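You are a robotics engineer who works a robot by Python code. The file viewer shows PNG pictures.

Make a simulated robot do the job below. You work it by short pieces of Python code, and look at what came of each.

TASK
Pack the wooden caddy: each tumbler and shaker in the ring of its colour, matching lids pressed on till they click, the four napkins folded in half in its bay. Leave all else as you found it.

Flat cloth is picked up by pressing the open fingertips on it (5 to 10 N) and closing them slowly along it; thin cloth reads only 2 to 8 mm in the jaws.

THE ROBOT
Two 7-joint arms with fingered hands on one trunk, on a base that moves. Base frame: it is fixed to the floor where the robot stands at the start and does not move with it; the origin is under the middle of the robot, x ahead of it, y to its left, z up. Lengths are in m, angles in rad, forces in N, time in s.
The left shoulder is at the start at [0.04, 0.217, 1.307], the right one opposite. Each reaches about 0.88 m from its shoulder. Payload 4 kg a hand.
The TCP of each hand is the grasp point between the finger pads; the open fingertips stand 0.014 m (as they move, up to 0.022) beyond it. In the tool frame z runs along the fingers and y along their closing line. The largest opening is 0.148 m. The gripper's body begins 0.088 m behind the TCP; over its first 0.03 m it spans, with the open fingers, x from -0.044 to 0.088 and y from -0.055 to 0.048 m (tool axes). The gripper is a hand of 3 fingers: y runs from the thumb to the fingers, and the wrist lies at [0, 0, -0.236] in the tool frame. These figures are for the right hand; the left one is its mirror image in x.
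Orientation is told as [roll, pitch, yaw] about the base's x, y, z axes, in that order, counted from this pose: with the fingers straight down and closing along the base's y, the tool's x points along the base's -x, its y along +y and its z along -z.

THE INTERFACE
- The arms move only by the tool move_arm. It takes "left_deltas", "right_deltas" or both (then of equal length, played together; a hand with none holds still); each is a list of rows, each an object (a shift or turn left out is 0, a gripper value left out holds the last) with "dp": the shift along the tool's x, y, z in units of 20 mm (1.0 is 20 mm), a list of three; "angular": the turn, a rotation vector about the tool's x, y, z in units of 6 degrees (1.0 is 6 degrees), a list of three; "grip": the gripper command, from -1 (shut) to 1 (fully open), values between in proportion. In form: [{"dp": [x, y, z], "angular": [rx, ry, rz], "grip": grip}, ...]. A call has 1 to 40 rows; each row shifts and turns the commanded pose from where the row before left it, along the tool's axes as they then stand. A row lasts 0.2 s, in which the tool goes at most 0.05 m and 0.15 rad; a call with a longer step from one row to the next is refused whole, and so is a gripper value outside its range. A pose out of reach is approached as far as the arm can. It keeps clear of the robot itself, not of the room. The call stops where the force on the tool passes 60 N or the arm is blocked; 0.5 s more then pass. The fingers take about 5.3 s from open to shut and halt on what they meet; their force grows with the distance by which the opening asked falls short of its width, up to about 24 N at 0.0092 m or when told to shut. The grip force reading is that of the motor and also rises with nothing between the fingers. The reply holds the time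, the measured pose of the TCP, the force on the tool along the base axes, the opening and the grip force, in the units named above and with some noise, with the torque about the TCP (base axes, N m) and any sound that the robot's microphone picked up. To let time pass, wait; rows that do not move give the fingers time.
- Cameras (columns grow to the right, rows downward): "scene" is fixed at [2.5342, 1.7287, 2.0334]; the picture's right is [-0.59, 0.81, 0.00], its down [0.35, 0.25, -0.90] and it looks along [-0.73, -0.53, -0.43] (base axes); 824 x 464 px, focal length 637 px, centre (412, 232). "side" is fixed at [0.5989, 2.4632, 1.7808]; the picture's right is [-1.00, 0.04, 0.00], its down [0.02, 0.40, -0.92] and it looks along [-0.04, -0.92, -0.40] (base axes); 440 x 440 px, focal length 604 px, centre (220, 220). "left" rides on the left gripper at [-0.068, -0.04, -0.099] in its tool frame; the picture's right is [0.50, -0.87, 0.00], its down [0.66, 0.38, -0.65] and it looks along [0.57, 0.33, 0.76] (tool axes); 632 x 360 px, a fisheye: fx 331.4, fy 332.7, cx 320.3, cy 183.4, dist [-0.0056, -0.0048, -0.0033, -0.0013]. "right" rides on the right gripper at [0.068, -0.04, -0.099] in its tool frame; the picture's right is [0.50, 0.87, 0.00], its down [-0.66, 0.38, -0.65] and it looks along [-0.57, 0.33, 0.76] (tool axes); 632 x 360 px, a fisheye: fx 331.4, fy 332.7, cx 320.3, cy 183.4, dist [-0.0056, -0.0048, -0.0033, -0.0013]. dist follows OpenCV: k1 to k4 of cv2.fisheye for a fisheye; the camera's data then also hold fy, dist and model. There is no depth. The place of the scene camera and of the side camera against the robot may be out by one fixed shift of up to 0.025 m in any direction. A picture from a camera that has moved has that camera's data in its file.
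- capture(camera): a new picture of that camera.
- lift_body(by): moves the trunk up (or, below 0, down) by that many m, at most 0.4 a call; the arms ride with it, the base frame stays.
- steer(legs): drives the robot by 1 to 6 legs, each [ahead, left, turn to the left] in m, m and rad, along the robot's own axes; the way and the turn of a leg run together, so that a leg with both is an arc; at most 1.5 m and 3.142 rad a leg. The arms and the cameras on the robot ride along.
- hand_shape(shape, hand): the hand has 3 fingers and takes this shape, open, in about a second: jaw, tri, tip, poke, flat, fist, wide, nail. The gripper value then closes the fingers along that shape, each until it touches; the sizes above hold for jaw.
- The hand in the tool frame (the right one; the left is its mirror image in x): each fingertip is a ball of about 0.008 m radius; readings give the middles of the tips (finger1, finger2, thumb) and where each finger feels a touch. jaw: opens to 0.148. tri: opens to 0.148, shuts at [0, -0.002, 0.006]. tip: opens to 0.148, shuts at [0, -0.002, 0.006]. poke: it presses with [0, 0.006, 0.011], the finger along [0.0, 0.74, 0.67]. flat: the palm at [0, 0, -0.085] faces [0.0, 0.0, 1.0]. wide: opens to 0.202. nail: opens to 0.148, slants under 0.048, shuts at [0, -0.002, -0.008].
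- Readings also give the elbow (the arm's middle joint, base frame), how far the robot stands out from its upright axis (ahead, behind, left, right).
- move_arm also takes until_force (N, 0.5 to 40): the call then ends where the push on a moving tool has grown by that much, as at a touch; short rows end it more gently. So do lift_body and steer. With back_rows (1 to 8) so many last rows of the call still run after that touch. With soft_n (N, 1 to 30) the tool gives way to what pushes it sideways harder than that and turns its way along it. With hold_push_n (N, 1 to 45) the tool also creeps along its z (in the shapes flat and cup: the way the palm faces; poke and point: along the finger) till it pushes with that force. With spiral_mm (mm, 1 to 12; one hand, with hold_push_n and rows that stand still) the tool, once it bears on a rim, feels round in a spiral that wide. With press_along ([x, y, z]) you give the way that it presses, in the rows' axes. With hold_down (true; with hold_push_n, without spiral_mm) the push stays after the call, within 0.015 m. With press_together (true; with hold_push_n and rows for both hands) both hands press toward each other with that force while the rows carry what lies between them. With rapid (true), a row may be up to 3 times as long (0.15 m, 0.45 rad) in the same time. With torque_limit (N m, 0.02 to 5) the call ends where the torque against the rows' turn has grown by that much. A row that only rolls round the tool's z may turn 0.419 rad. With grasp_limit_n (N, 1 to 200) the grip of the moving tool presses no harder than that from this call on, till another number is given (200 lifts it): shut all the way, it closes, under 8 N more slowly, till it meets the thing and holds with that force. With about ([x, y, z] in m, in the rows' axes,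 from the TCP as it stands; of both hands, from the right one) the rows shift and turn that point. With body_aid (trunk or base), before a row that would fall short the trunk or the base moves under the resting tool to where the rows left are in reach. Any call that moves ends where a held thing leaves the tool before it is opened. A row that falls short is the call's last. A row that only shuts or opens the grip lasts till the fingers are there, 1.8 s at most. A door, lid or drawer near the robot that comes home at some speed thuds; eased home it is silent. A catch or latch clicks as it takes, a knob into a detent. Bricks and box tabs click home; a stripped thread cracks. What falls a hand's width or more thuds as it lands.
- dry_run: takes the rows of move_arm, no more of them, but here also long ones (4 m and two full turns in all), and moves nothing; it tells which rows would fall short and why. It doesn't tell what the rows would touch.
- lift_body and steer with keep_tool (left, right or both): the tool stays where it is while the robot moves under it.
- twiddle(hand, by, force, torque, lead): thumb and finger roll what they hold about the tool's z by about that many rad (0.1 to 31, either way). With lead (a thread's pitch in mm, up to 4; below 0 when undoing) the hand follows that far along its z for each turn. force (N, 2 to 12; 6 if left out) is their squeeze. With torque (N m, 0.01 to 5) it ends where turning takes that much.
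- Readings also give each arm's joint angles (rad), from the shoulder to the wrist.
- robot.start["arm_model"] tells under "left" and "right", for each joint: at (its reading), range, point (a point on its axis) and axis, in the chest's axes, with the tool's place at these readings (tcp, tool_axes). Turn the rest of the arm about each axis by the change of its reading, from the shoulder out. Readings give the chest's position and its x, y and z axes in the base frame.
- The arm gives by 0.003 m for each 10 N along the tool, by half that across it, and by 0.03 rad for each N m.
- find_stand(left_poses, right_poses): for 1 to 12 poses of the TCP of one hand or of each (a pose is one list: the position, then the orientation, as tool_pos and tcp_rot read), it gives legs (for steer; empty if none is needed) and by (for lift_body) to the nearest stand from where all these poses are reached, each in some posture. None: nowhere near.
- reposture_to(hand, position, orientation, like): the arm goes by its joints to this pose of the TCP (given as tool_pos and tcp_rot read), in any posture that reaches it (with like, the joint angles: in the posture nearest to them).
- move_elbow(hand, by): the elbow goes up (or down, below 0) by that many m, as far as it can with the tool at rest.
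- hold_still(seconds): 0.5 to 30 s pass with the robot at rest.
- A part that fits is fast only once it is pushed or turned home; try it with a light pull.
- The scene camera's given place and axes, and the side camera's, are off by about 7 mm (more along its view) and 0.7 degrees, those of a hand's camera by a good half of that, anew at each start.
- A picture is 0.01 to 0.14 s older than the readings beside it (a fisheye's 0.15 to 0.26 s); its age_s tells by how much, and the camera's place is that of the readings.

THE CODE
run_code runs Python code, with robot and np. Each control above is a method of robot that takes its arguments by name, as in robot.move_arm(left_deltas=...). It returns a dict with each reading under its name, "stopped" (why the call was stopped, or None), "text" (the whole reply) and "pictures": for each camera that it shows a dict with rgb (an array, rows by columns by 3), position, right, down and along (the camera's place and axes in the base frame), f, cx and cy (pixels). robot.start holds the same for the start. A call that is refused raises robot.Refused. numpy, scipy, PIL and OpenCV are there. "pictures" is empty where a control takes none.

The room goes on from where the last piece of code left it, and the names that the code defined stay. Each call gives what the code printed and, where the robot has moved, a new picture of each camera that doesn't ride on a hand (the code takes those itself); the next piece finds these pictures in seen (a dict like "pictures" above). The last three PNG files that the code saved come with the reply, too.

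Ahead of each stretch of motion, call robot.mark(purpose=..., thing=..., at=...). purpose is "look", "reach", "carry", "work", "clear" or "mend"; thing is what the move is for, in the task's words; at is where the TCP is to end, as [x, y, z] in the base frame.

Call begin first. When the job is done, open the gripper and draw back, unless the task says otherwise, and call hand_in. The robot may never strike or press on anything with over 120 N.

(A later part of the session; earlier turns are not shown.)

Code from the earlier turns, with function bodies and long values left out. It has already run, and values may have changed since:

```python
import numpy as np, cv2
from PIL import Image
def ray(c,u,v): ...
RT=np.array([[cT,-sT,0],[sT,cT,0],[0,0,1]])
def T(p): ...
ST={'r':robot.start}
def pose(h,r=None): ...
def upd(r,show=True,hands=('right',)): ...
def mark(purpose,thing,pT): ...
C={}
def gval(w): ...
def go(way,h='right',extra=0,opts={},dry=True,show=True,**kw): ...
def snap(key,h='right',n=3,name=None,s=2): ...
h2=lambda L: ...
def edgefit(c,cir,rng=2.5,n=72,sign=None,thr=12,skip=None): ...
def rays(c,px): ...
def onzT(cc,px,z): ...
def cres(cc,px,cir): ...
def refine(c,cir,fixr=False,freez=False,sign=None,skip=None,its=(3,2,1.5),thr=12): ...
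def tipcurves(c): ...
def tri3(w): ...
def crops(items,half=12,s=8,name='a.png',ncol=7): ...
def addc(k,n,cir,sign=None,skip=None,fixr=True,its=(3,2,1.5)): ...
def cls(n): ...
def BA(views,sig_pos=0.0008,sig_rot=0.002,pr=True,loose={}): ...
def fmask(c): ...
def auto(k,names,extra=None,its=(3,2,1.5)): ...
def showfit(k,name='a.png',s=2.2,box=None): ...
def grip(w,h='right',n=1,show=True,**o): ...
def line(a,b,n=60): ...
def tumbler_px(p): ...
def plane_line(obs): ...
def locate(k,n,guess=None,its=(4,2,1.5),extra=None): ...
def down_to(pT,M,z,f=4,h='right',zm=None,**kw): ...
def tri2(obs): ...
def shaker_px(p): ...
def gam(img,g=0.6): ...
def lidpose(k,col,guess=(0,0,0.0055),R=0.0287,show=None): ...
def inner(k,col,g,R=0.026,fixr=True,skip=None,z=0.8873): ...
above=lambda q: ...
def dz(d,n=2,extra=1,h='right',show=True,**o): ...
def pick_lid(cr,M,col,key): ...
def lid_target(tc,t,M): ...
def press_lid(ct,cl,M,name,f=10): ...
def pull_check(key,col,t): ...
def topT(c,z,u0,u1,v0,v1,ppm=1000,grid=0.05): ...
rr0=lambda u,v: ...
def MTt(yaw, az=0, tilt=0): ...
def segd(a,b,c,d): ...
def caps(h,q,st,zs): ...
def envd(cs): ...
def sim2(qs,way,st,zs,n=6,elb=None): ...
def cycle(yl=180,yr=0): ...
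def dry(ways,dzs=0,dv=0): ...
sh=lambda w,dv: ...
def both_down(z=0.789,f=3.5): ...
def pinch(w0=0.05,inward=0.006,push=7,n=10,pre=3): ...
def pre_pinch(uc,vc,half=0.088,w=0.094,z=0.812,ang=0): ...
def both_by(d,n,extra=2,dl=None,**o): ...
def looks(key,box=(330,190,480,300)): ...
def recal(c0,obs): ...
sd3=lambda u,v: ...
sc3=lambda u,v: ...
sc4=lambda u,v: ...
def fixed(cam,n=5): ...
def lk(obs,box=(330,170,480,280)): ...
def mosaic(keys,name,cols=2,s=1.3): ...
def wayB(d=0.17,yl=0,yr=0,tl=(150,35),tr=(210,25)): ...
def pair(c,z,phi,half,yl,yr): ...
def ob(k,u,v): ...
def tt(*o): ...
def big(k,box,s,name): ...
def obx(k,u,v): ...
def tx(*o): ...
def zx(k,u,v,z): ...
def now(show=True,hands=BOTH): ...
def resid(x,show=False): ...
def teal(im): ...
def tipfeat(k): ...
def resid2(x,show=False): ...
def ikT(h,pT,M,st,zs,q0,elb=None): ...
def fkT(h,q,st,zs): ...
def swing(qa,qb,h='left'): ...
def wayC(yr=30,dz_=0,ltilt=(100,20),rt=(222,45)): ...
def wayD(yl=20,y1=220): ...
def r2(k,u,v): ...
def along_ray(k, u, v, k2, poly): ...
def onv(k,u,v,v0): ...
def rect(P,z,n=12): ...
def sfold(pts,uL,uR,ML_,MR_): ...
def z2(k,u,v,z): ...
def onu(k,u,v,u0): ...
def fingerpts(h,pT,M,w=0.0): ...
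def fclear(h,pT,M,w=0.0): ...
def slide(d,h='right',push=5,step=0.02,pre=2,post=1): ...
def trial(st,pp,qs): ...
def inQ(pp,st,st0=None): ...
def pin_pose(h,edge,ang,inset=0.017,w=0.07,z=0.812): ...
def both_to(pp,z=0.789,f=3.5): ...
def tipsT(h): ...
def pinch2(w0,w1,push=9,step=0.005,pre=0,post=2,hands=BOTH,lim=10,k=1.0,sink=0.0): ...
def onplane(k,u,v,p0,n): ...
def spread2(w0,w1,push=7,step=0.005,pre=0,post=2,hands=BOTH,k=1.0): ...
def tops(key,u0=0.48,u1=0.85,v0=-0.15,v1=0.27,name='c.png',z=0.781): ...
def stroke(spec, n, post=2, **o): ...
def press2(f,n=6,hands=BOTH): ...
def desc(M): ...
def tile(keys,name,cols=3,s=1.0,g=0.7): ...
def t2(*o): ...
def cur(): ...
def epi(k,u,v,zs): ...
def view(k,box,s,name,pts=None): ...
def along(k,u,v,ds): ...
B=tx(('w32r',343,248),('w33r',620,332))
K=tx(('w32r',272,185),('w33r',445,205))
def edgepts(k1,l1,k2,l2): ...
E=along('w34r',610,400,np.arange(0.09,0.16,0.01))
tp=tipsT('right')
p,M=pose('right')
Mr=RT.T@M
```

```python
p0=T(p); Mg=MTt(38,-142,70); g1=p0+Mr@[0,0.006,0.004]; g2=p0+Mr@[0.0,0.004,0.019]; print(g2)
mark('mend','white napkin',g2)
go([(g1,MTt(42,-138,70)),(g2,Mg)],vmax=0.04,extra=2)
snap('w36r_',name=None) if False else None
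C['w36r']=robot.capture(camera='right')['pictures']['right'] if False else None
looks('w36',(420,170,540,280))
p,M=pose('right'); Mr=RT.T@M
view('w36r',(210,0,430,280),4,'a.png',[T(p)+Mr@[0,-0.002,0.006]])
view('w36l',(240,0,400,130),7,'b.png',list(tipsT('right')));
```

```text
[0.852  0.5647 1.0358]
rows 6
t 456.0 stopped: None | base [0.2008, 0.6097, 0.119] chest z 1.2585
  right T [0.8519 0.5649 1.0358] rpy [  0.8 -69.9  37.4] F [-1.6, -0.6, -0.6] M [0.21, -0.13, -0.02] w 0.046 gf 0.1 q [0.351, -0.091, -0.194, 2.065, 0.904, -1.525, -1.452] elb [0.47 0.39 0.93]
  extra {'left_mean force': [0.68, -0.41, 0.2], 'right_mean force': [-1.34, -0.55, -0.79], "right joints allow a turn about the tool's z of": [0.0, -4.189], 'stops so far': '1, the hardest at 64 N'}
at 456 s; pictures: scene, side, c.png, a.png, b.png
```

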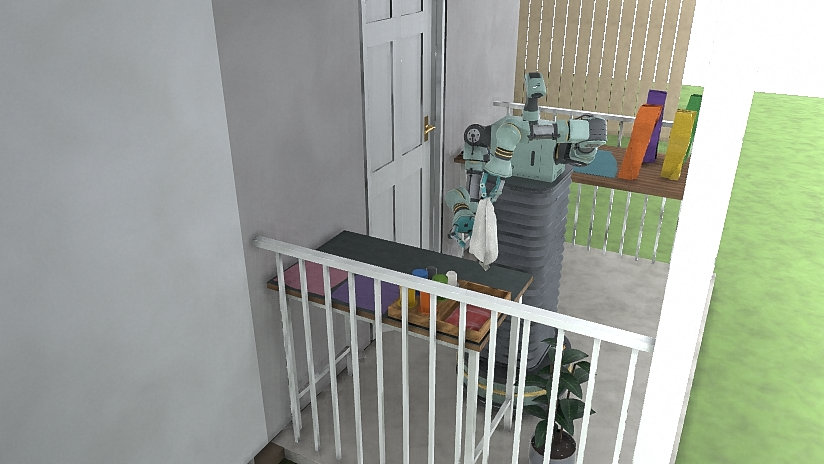

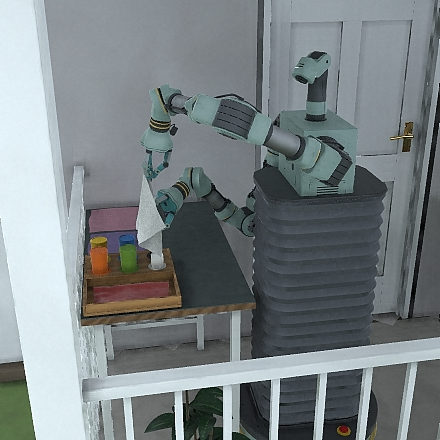

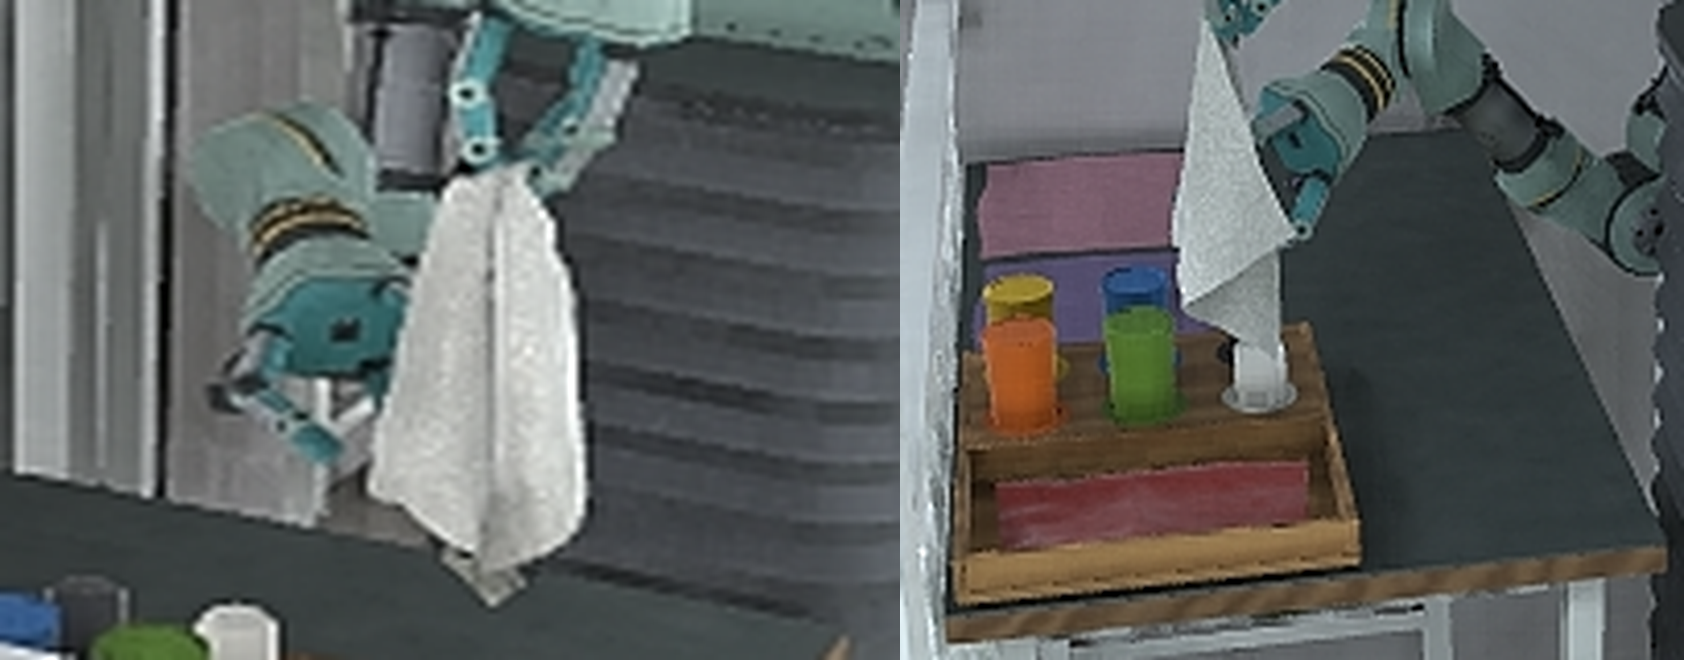

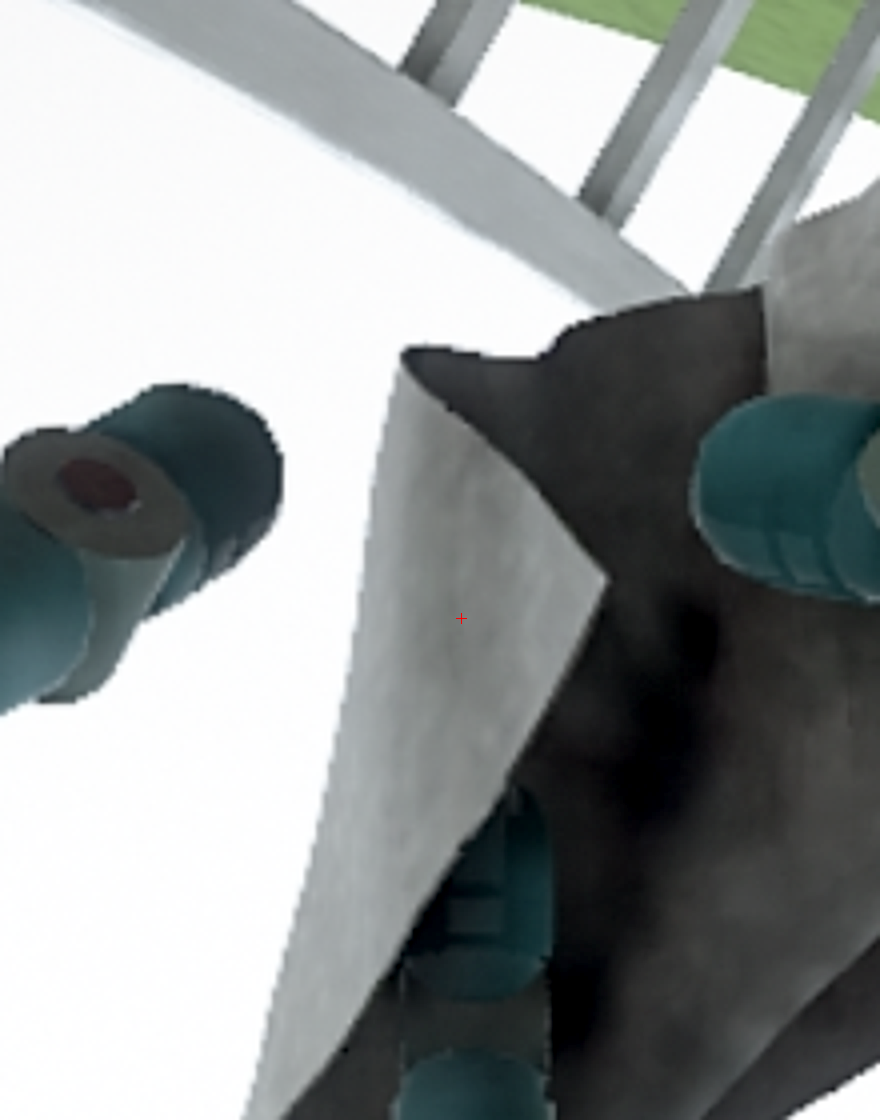

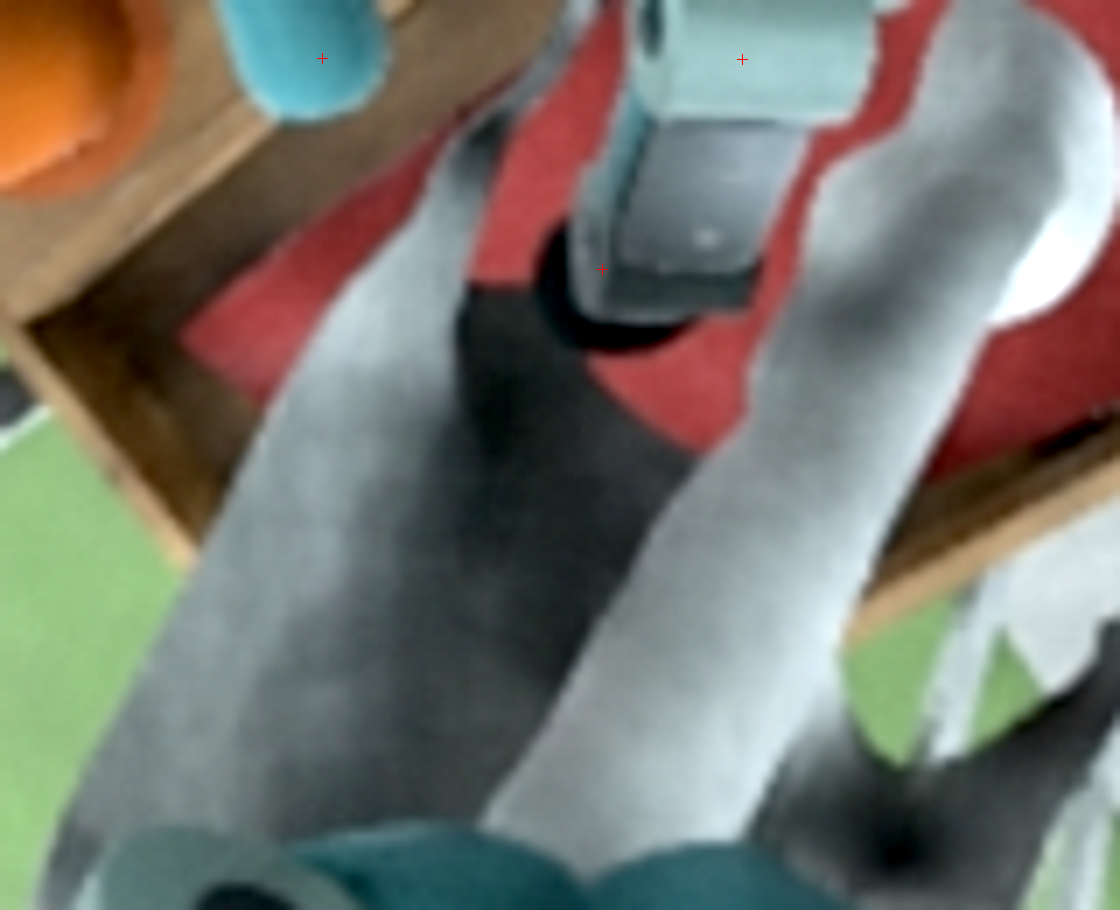

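```python
x=tx(('w35r',657,500),('w36r',610,580)); print(x,np.round(Mr.T@(np.array(x[0])-T(p)),3))
for e in edgepts('w36r',[(510,780),(420,920),(330,1070)],'w36l',[(570,0),(520,80),(470,120),(440,155),(400,230),(330,315),(250,450),(130,700),(45,870)]): print(e,np.round(Mr.T@(np.array(e[0])-T(p)),3))
upd(robot.move_arm(right_deltas=[{'grip':-1},{},{},{}],grasp_limit_n=10))
looks('w37',(420,170,540,280))
view('w37r',(250,50,420,220),6,'a.png');view('w37l',(240,0,400,130),7,'b.png');
```

```text
([0.838, 0.553, 1.021], 0.1) [ 0.02  -0.001 -0.012]
([0.84, 0.56, 1.041], 31.5) [-0.001  0.004 -0.013]
([0.841, 0.56, 1.058], 1.1) [-0.017  0.003 -0.018]
([0.843, 0.564, 1.079], 1.6) [-0.038  0.005 -0.022]
t 459.2 stopped: None | base [0.2008, 0.6097, 0.119] chest z 1.2585
  right T [0.8518 0.5649 1.0356] rpy [  0.8 -69.9  37.4] F [-1.4, -0.6, -0.8] M [0.23, -0.14, 0.0] w 0.0 gf 10.3 q [0.351, -0.093, -0.194, 2.065, 0.904, -1.527, -1.452] elb [0.47 0.39 0.93]
  extra {'left_mean force': [0.68, -0.41, 0.13], 'right_mean force': [-1.47, -0.57, -0.67], "right joints allow a turn about the tool's z of": [0.0, -4.189], 'stops so far': '1, the hardest at 64 N'}
at 460 s; pictures: scene, side, c.png, a.png, b.png
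```

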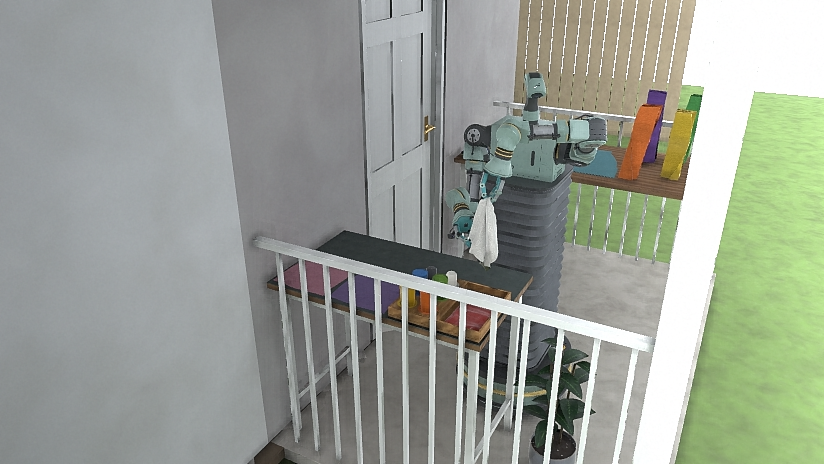

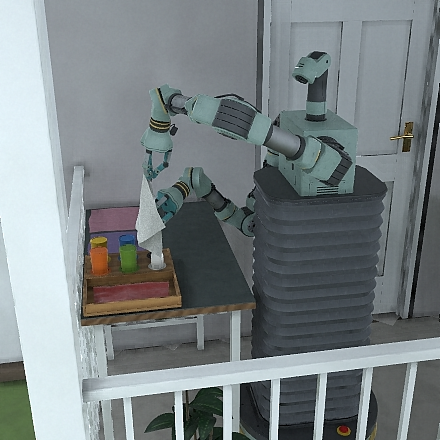

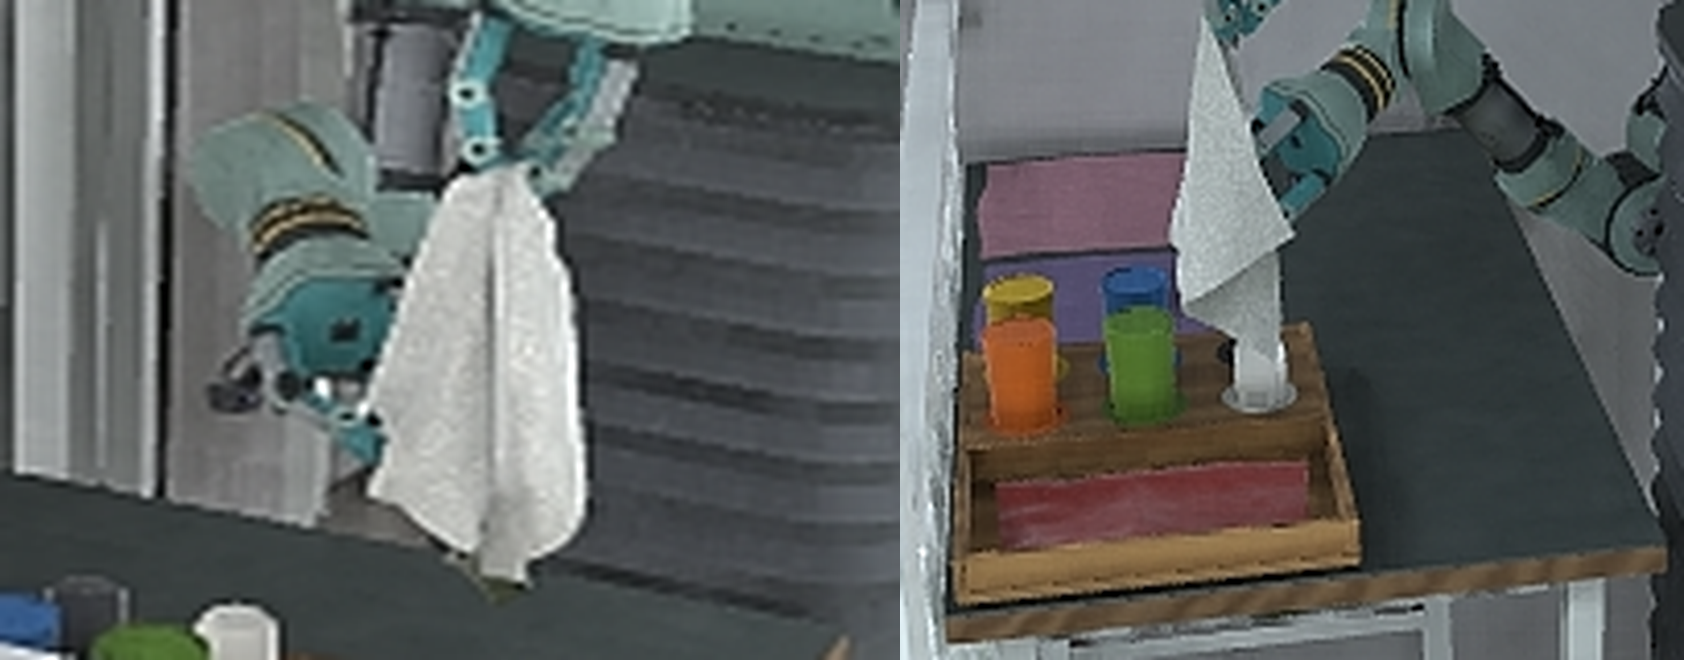

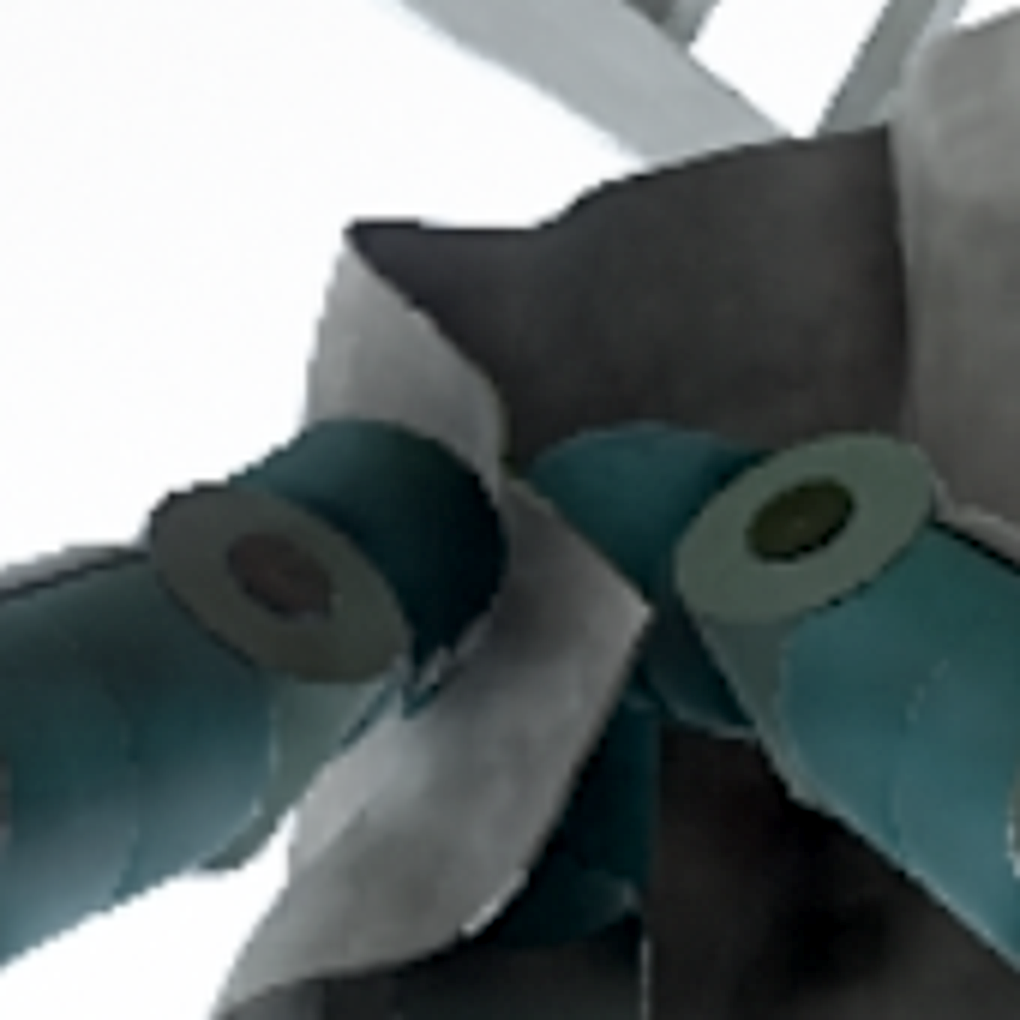

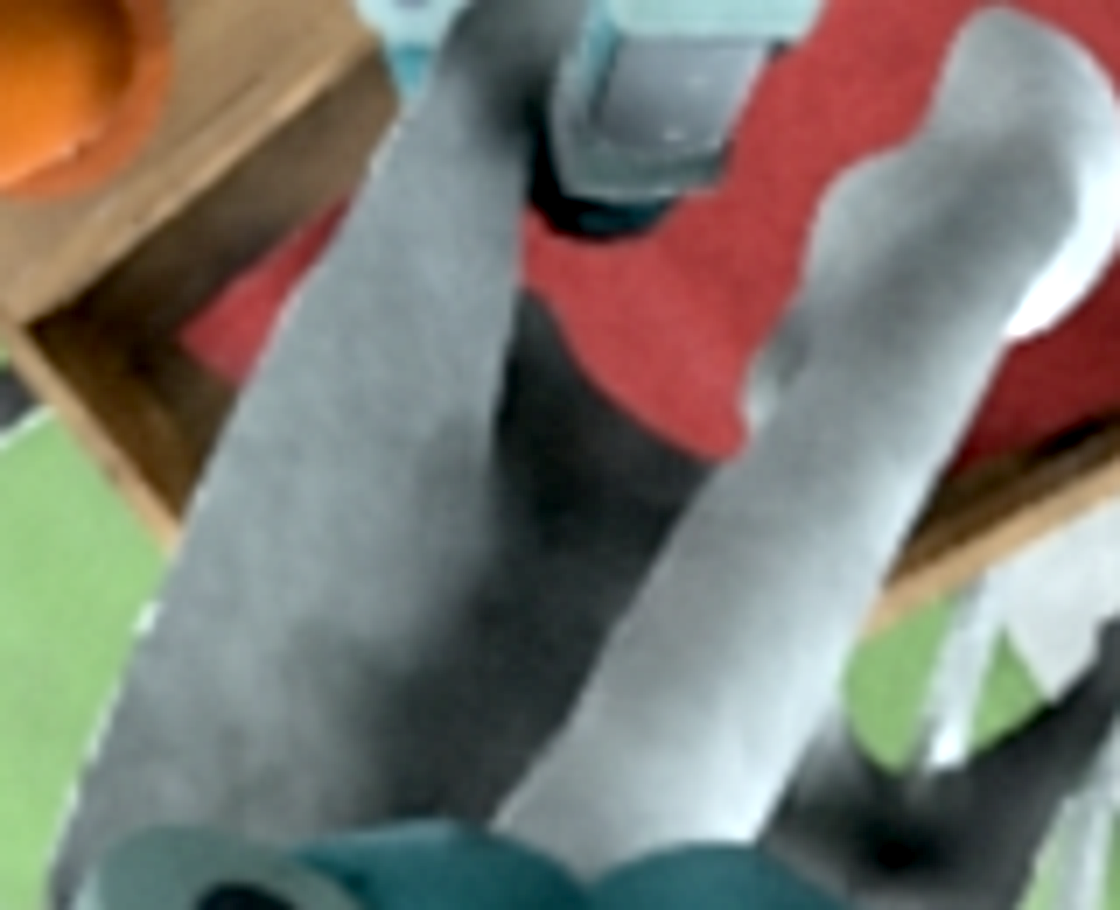

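```python
ML_=MTt(135,152,40); MR_=MTt(0,215,19)
mark('work','white napkin',(1.01,0.671,1.115))
go({'left':[((0.925,0.645,1.195),MTt(200,145,25)),((1.01,0.671,1.115),MTt(135,152,36))],
    'right':[((0.835,0.612,1.07),MTt(20,-143,45)),((0.822,0.67,1.115),MTt(0,215,20))]},extra=6,vmax=0.1,wmax=0.5)
looks('w38',(440,170,560,280))
```

```text
rows 30
t 466.1 stopped: None | base [0.2008, 0.6097, 0.119] chest z 1.2584
  left T [1.0093 0.6713 1.1141] rpy [-11.9  34.1 131.7] F [2.5, 0.2, 1.9] M [0.06, 0.49, -0.08] w 0.0 gf 10.1 q [1.557, 0.449, -1.372, 1.253, 1.67, -1.368, -1.119] elb [0.67 0.91 1.26]
  right T [0.8222 0.6699 1.1152] rpy [ 11.8 -16.6  -1.7] F [-0.4, -0.2, -0.3] M [0.06, -0.06, 0.0] w 0.0 gf 9.7 q [1.272, -0.113, -0.855, 1.511, 1.941, -2.604, 0.693] elb [0.67 0.41 1.17]
  extra {'left_mean force': [2.31, 0.1, 1.84], 'right_mean force': [-0.41, 0.01, -0.12], "left joints allow a turn about the tool's z of": [1.745, -4.189], "right joints allow a turn about the tool's z of": [2.618, -3.84], 'stops so far': '1, the hardest at 64 N'}
at 466 s; pictures: scene, side, a.png, b.png, c.png
```

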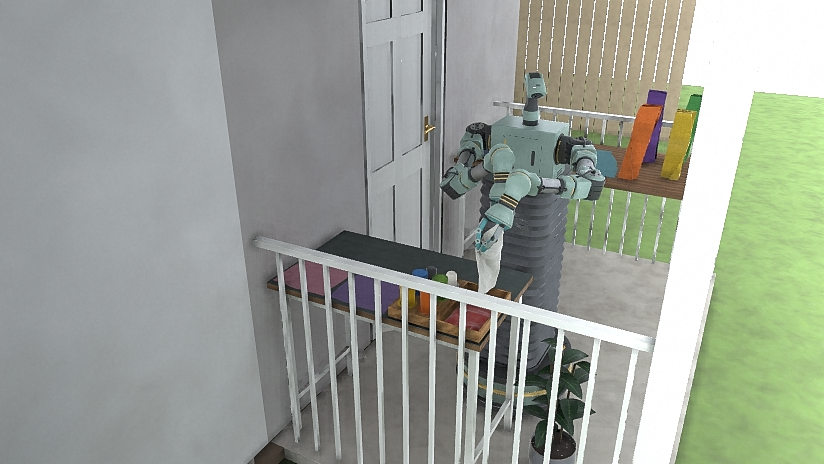

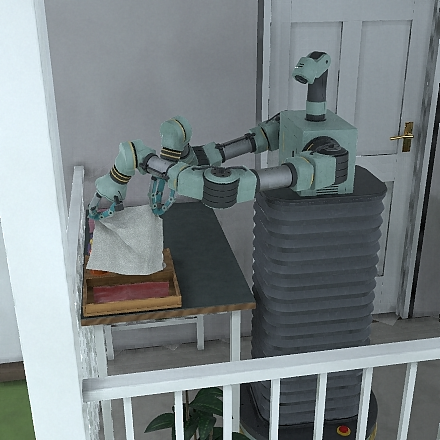

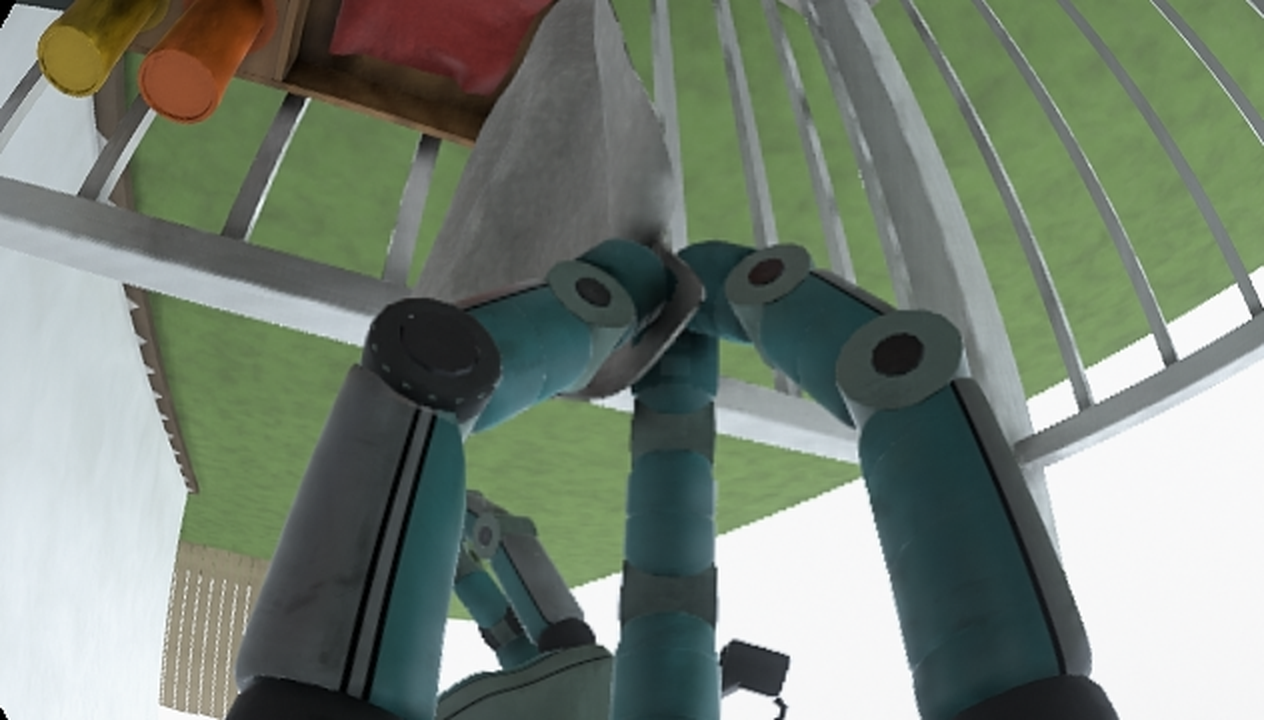

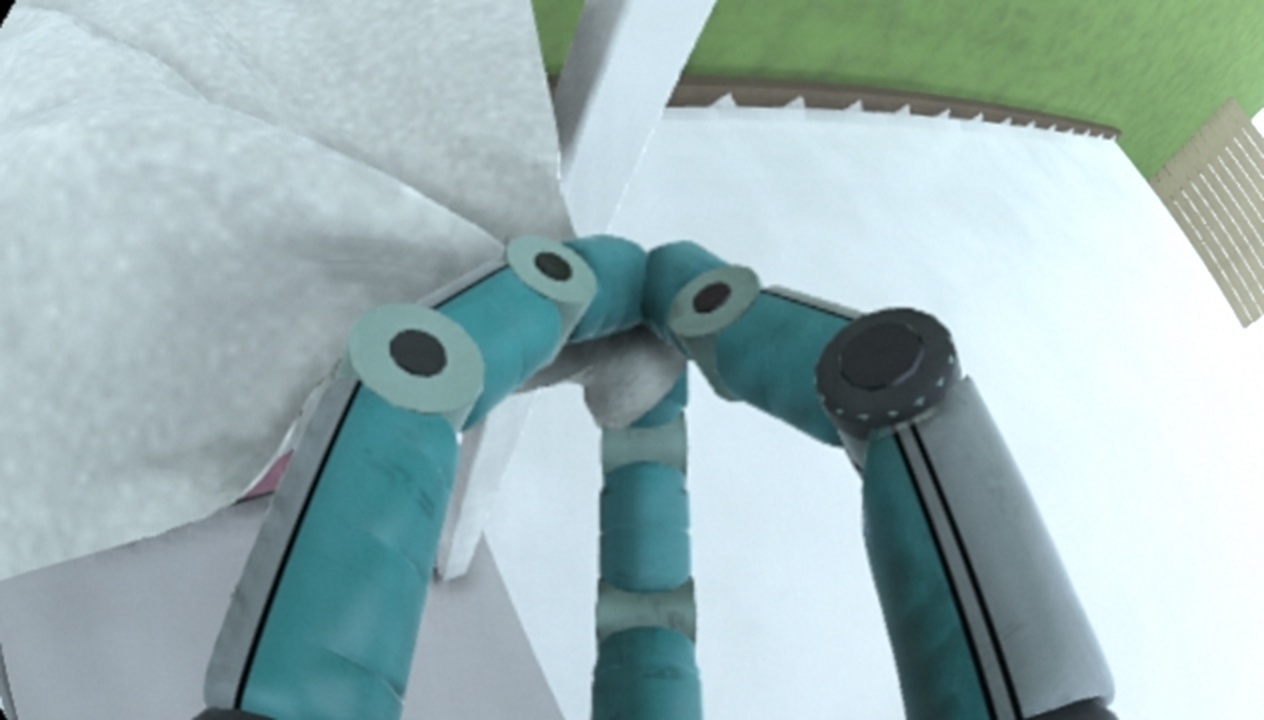

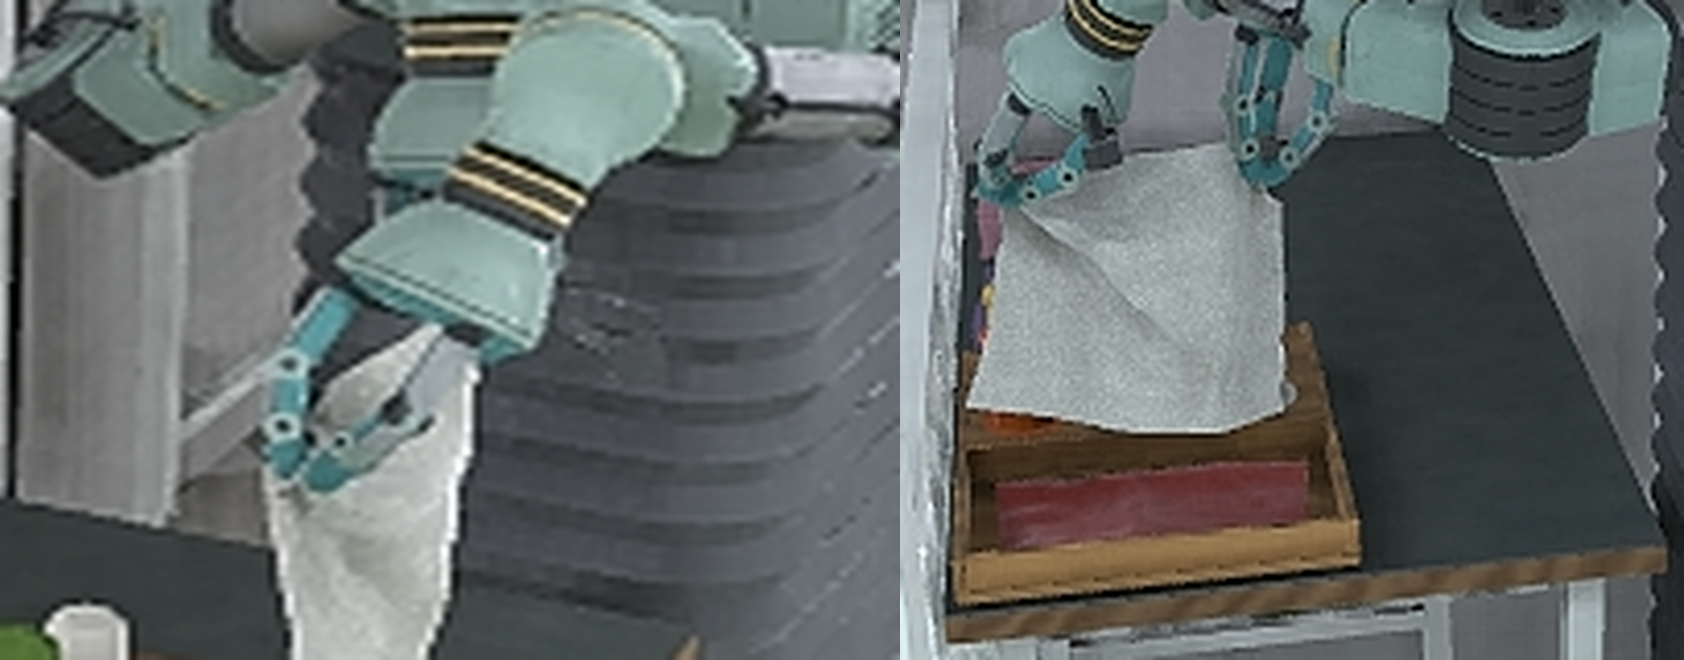

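```python
a=view('w38d',(75,190,185,290),9,None,[(1.04,0.67,0.88),(0.79,0.67,0.88),T(pose('left')[0]),T(pose('right')[0])]); b=view('w38s',(460,215,520,315),9,None,[(1.04,0.67,0.88),(0.79,0.67,0.88),T(pose('left')[0]),T(pose('right')[0])])
Image.fromarray(np.hstack([a,b])).save('c.png')
```

```text
at 466 s; pictures: c.png
```

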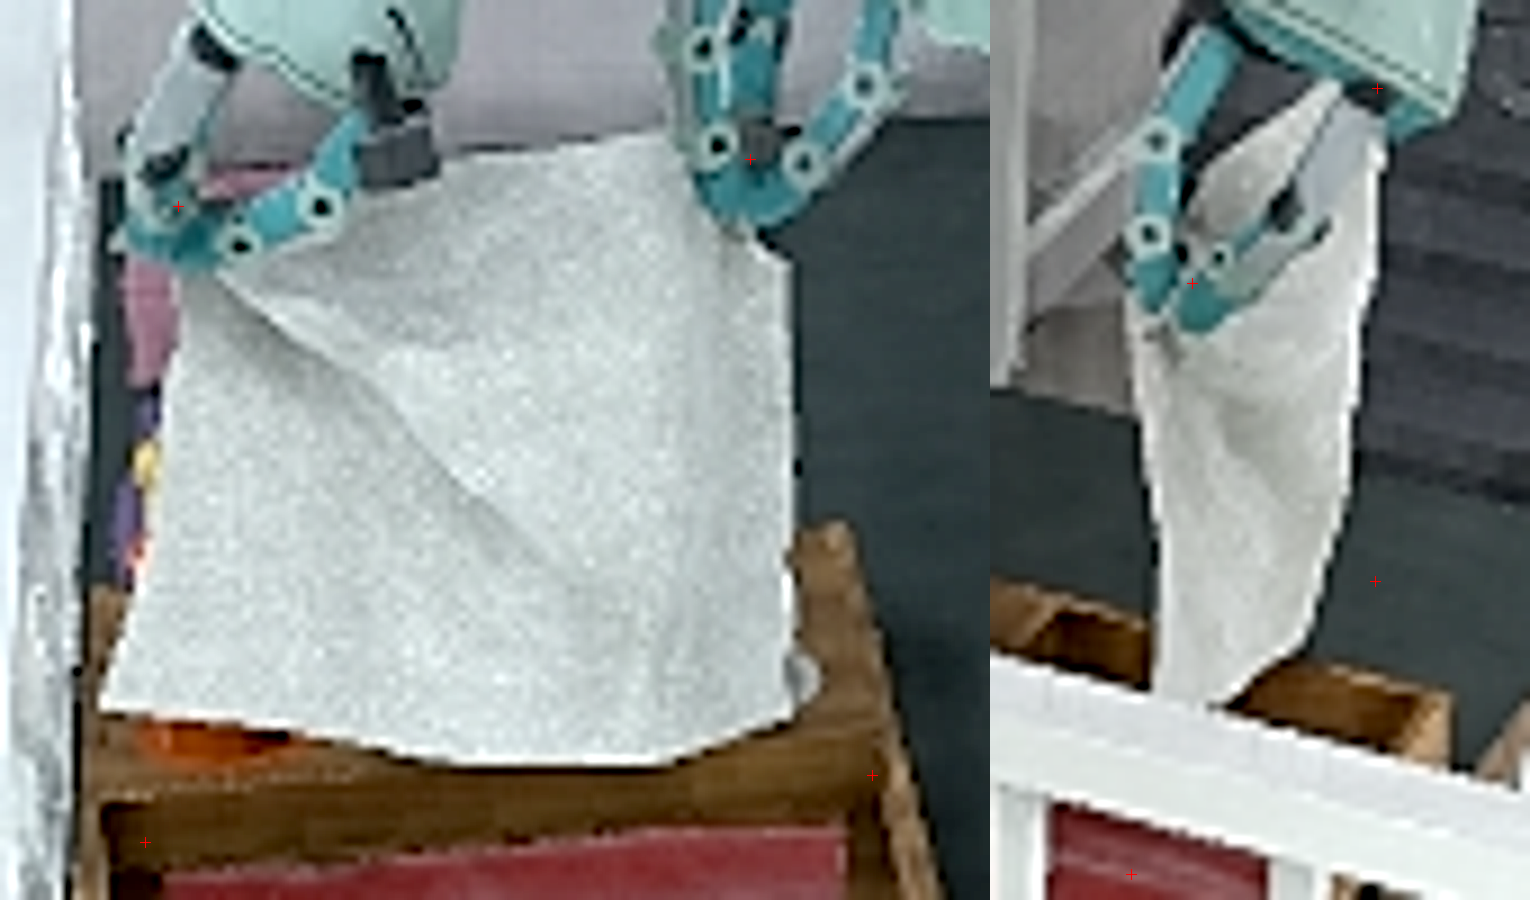

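```python
print('near',tx(('w38d',790,715),('w38s',315,640)))
print('near-knee',tx(('w38d',790,262),('w38s',392,160)))
for c in [(160,690),(160,740),(160,770)]: print('far',c,tx(('w38d',105,708),('w38s',*c)))
def onv(k,u,v,vv):
    o,d=ray(*obx(k,u,v)); o=T(o); d=RT.T@d; return np.round(o+d*(vv-o[1])/d[1],3)
for c in [(105,708),(300,730),(470,765),(660,765),(790,715),(790,262),(500,152),(650,135)]:
    print(c,[onv('w38d',*c,vv).tolist() for vv in (0.62,0.645,0.67)])
view('w38r',(150,0,400,220),5,'a.png',[(1.04,0.645,0.9),(0.8,0.645,0.9)]);
```

```text
near ([0.821, 0.648, 0.879], 4.6)
near-knee ([0.81, 0.669, 1.078], 0.3)
far (160, 690) ([1.044, 0.679, 0.95], 3.9)
far (160, 740) ([1.047, 0.679, 0.941], 1.0)
far (160, 770) ([1.049, 0.679, 0.935], 0.7)
(105, 708) [[1.052, 0.62, 0.907], [1.05, 0.645, 0.92], [1.049, 0.67, 0.933]]
(300, 730) [[0.986, 0.62, 0.892], [0.985, 0.645, 0.905], [0.985, 0.67, 0.918]]
(470, 765) [[0.928, 0.62, 0.872], [0.928, 0.645, 0.885], [0.928, 0.67, 0.898]]
(660, 765) [[0.861, 0.62, 0.865], [0.862, 0.645, 0.878], [0.863, 0.67, 0.892]]
(790, 715) [[0.814, 0.62, 0.88], [0.816, 0.645, 0.894], [0.818, 0.67, 0.907]]
(790, 262) [[0.806, 0.62, 1.056], [0.808, 0.645, 1.067], [0.81, 0.67, 1.077]]
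(500, 152) [[0.903, 0.62, 1.104], [0.904, 0.645, 1.114], [0.904, 0.67, 1.124]]
(650, 135) [[0.852, 0.62, 1.107], [0.853, 0.645, 1.117], [0.855, 0.67, 1.126]]
at 466 s; pictures: a.png
```

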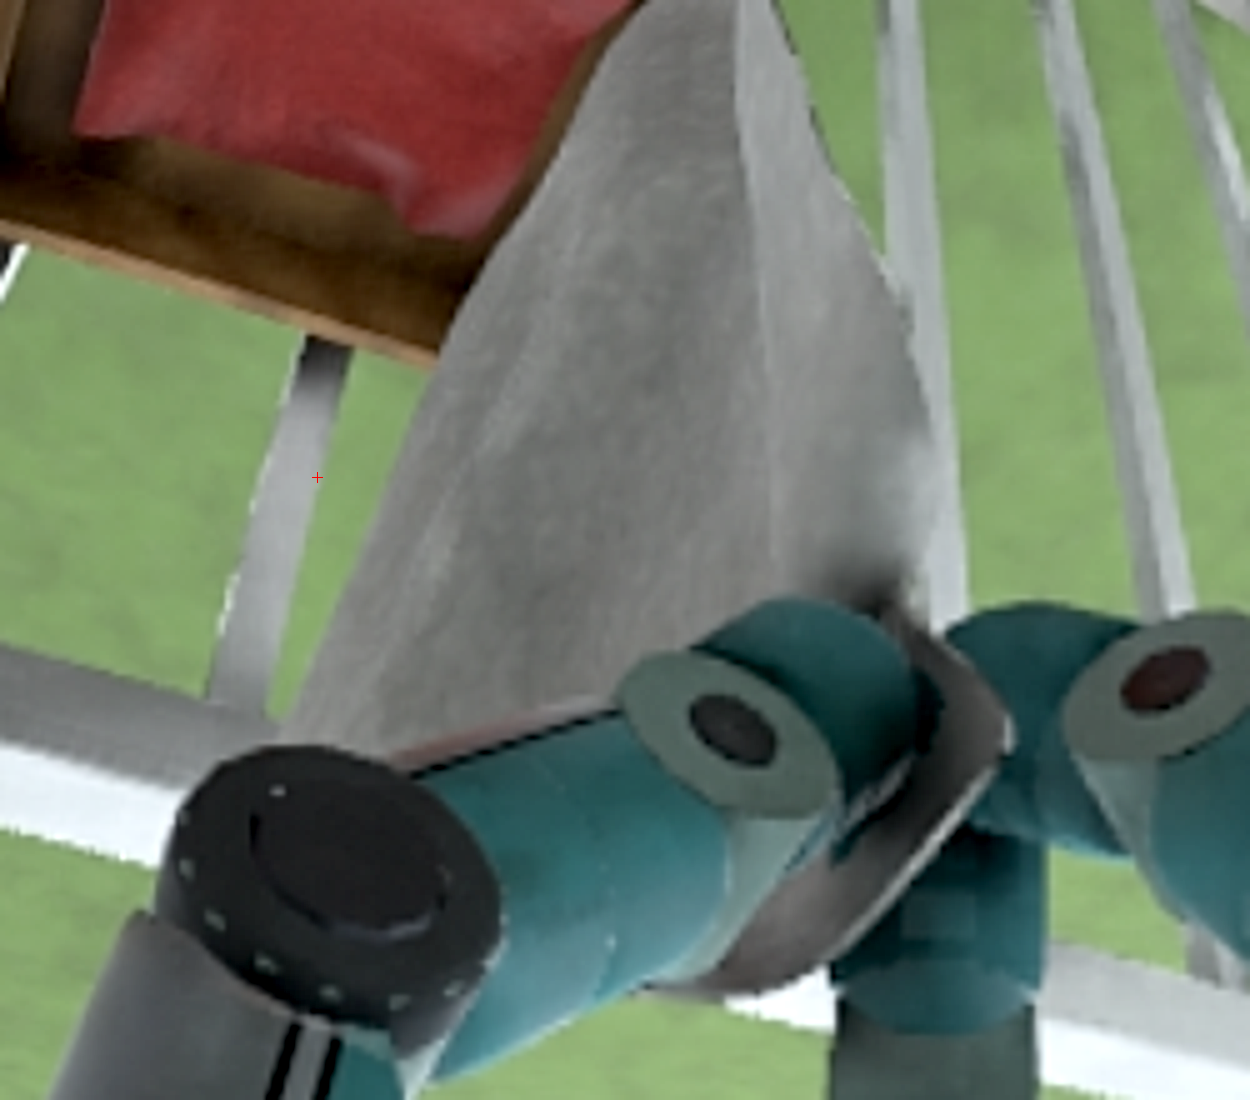

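```python
print(fclear('right',(0.802,0.645,0.829),MR_),fclear('right',(0.802,0.657,0.835),MR_,0.02))
ML2=MTt(125,140,43)
print(fclear('left',(1.012,0.612,0.826),ML2),fclear('left',(1.012,0.63,0.83),ML2,0.02))
print(dry({'left':[((1.012,0.668,1.035),ML_),((1.012,0.568,0.885),ML2),((1.012,0.612,0.826),ML2)],'right':[((0.804,0.668,1.072),MR_),((0.804,0.57,0.922),MR_),((0.804,0.645,0.829),MR_)]}))
mark('carry','white napkin',(1.012,0.612,0.826))
go({'left':[((1.011,0.668,1.037),MTt(128,150,39))],'right':[((0.805,0.668,1.074),MR_)]},extra=6,vmax=0.07)
looks('w39',(440,200,560,310))
a=view('w39d',(75,205,185,305),9,None); b=view('w39s',(460,230,520,330),9,None)
Image.fromarray(np.hstack([a,b])).save('c.png')
```

```text
[(0.0035, 'near'), (0.0223, 'floor')] [(0.0038, 'near'), (0.0126, 'outer')]
[(0.0154, 'floor'), (0.0287, 'far')] [(0.0137, 'floor'), (0.0206, 'outer')]
every row is in reach
left fingertips at the last pose, as now bent (base frame): [[0.912, 0.749, 0.816], [0.918, 0.739, 0.824], [0.92, 0.752, 0.822]]
right fingertips at the last pose, as now bent (base frame): [[0.697, 0.758, 0.821], [0.707, 0.761, 0.824], [0.706, 0.747, 0.82]]
rows 13
t 468.9 stopped: None | base [0.2008, 0.6097, 0.119] chest z 1.2583
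  left T [1.0106 0.6684 1.0369] rpy [-16.9  35.5 122.3] F [1.3, -0.2, 2.5] M [0.12, 0.48, -0.08] w 0.0 gf 10.2 q [1.398, 0.473, -1.363, 1.288, 1.492, -1.175, -1.295] elb [0.67 0.92 1.2 ]
  right T [0.8051 0.6676 1.074 ] rpy [ 11.3 -15.1  -1.6] F [0.5, -0.3, -0.4] M [0.09, -0.04, 0.01] w 0.0 gf 9.8 q [1.243, -0.049, -0.981, 1.583, 1.88, -2.433, 0.654] elb [0.67 0.39 1.16]
  extra {'left_mean force': [1.32, -0.05, 2.22], 'right_mean force': [0.39, -0.26, -0.49], "left joints allow a turn about the tool's z of": [1.571, -4.363], "right joints allow a turn about the tool's z of": [2.443, -3.84], 'stops so far': '1, the hardest at 64 N'}
at 469 s; pictures: scene, side, a.png, b.png, c.png
```

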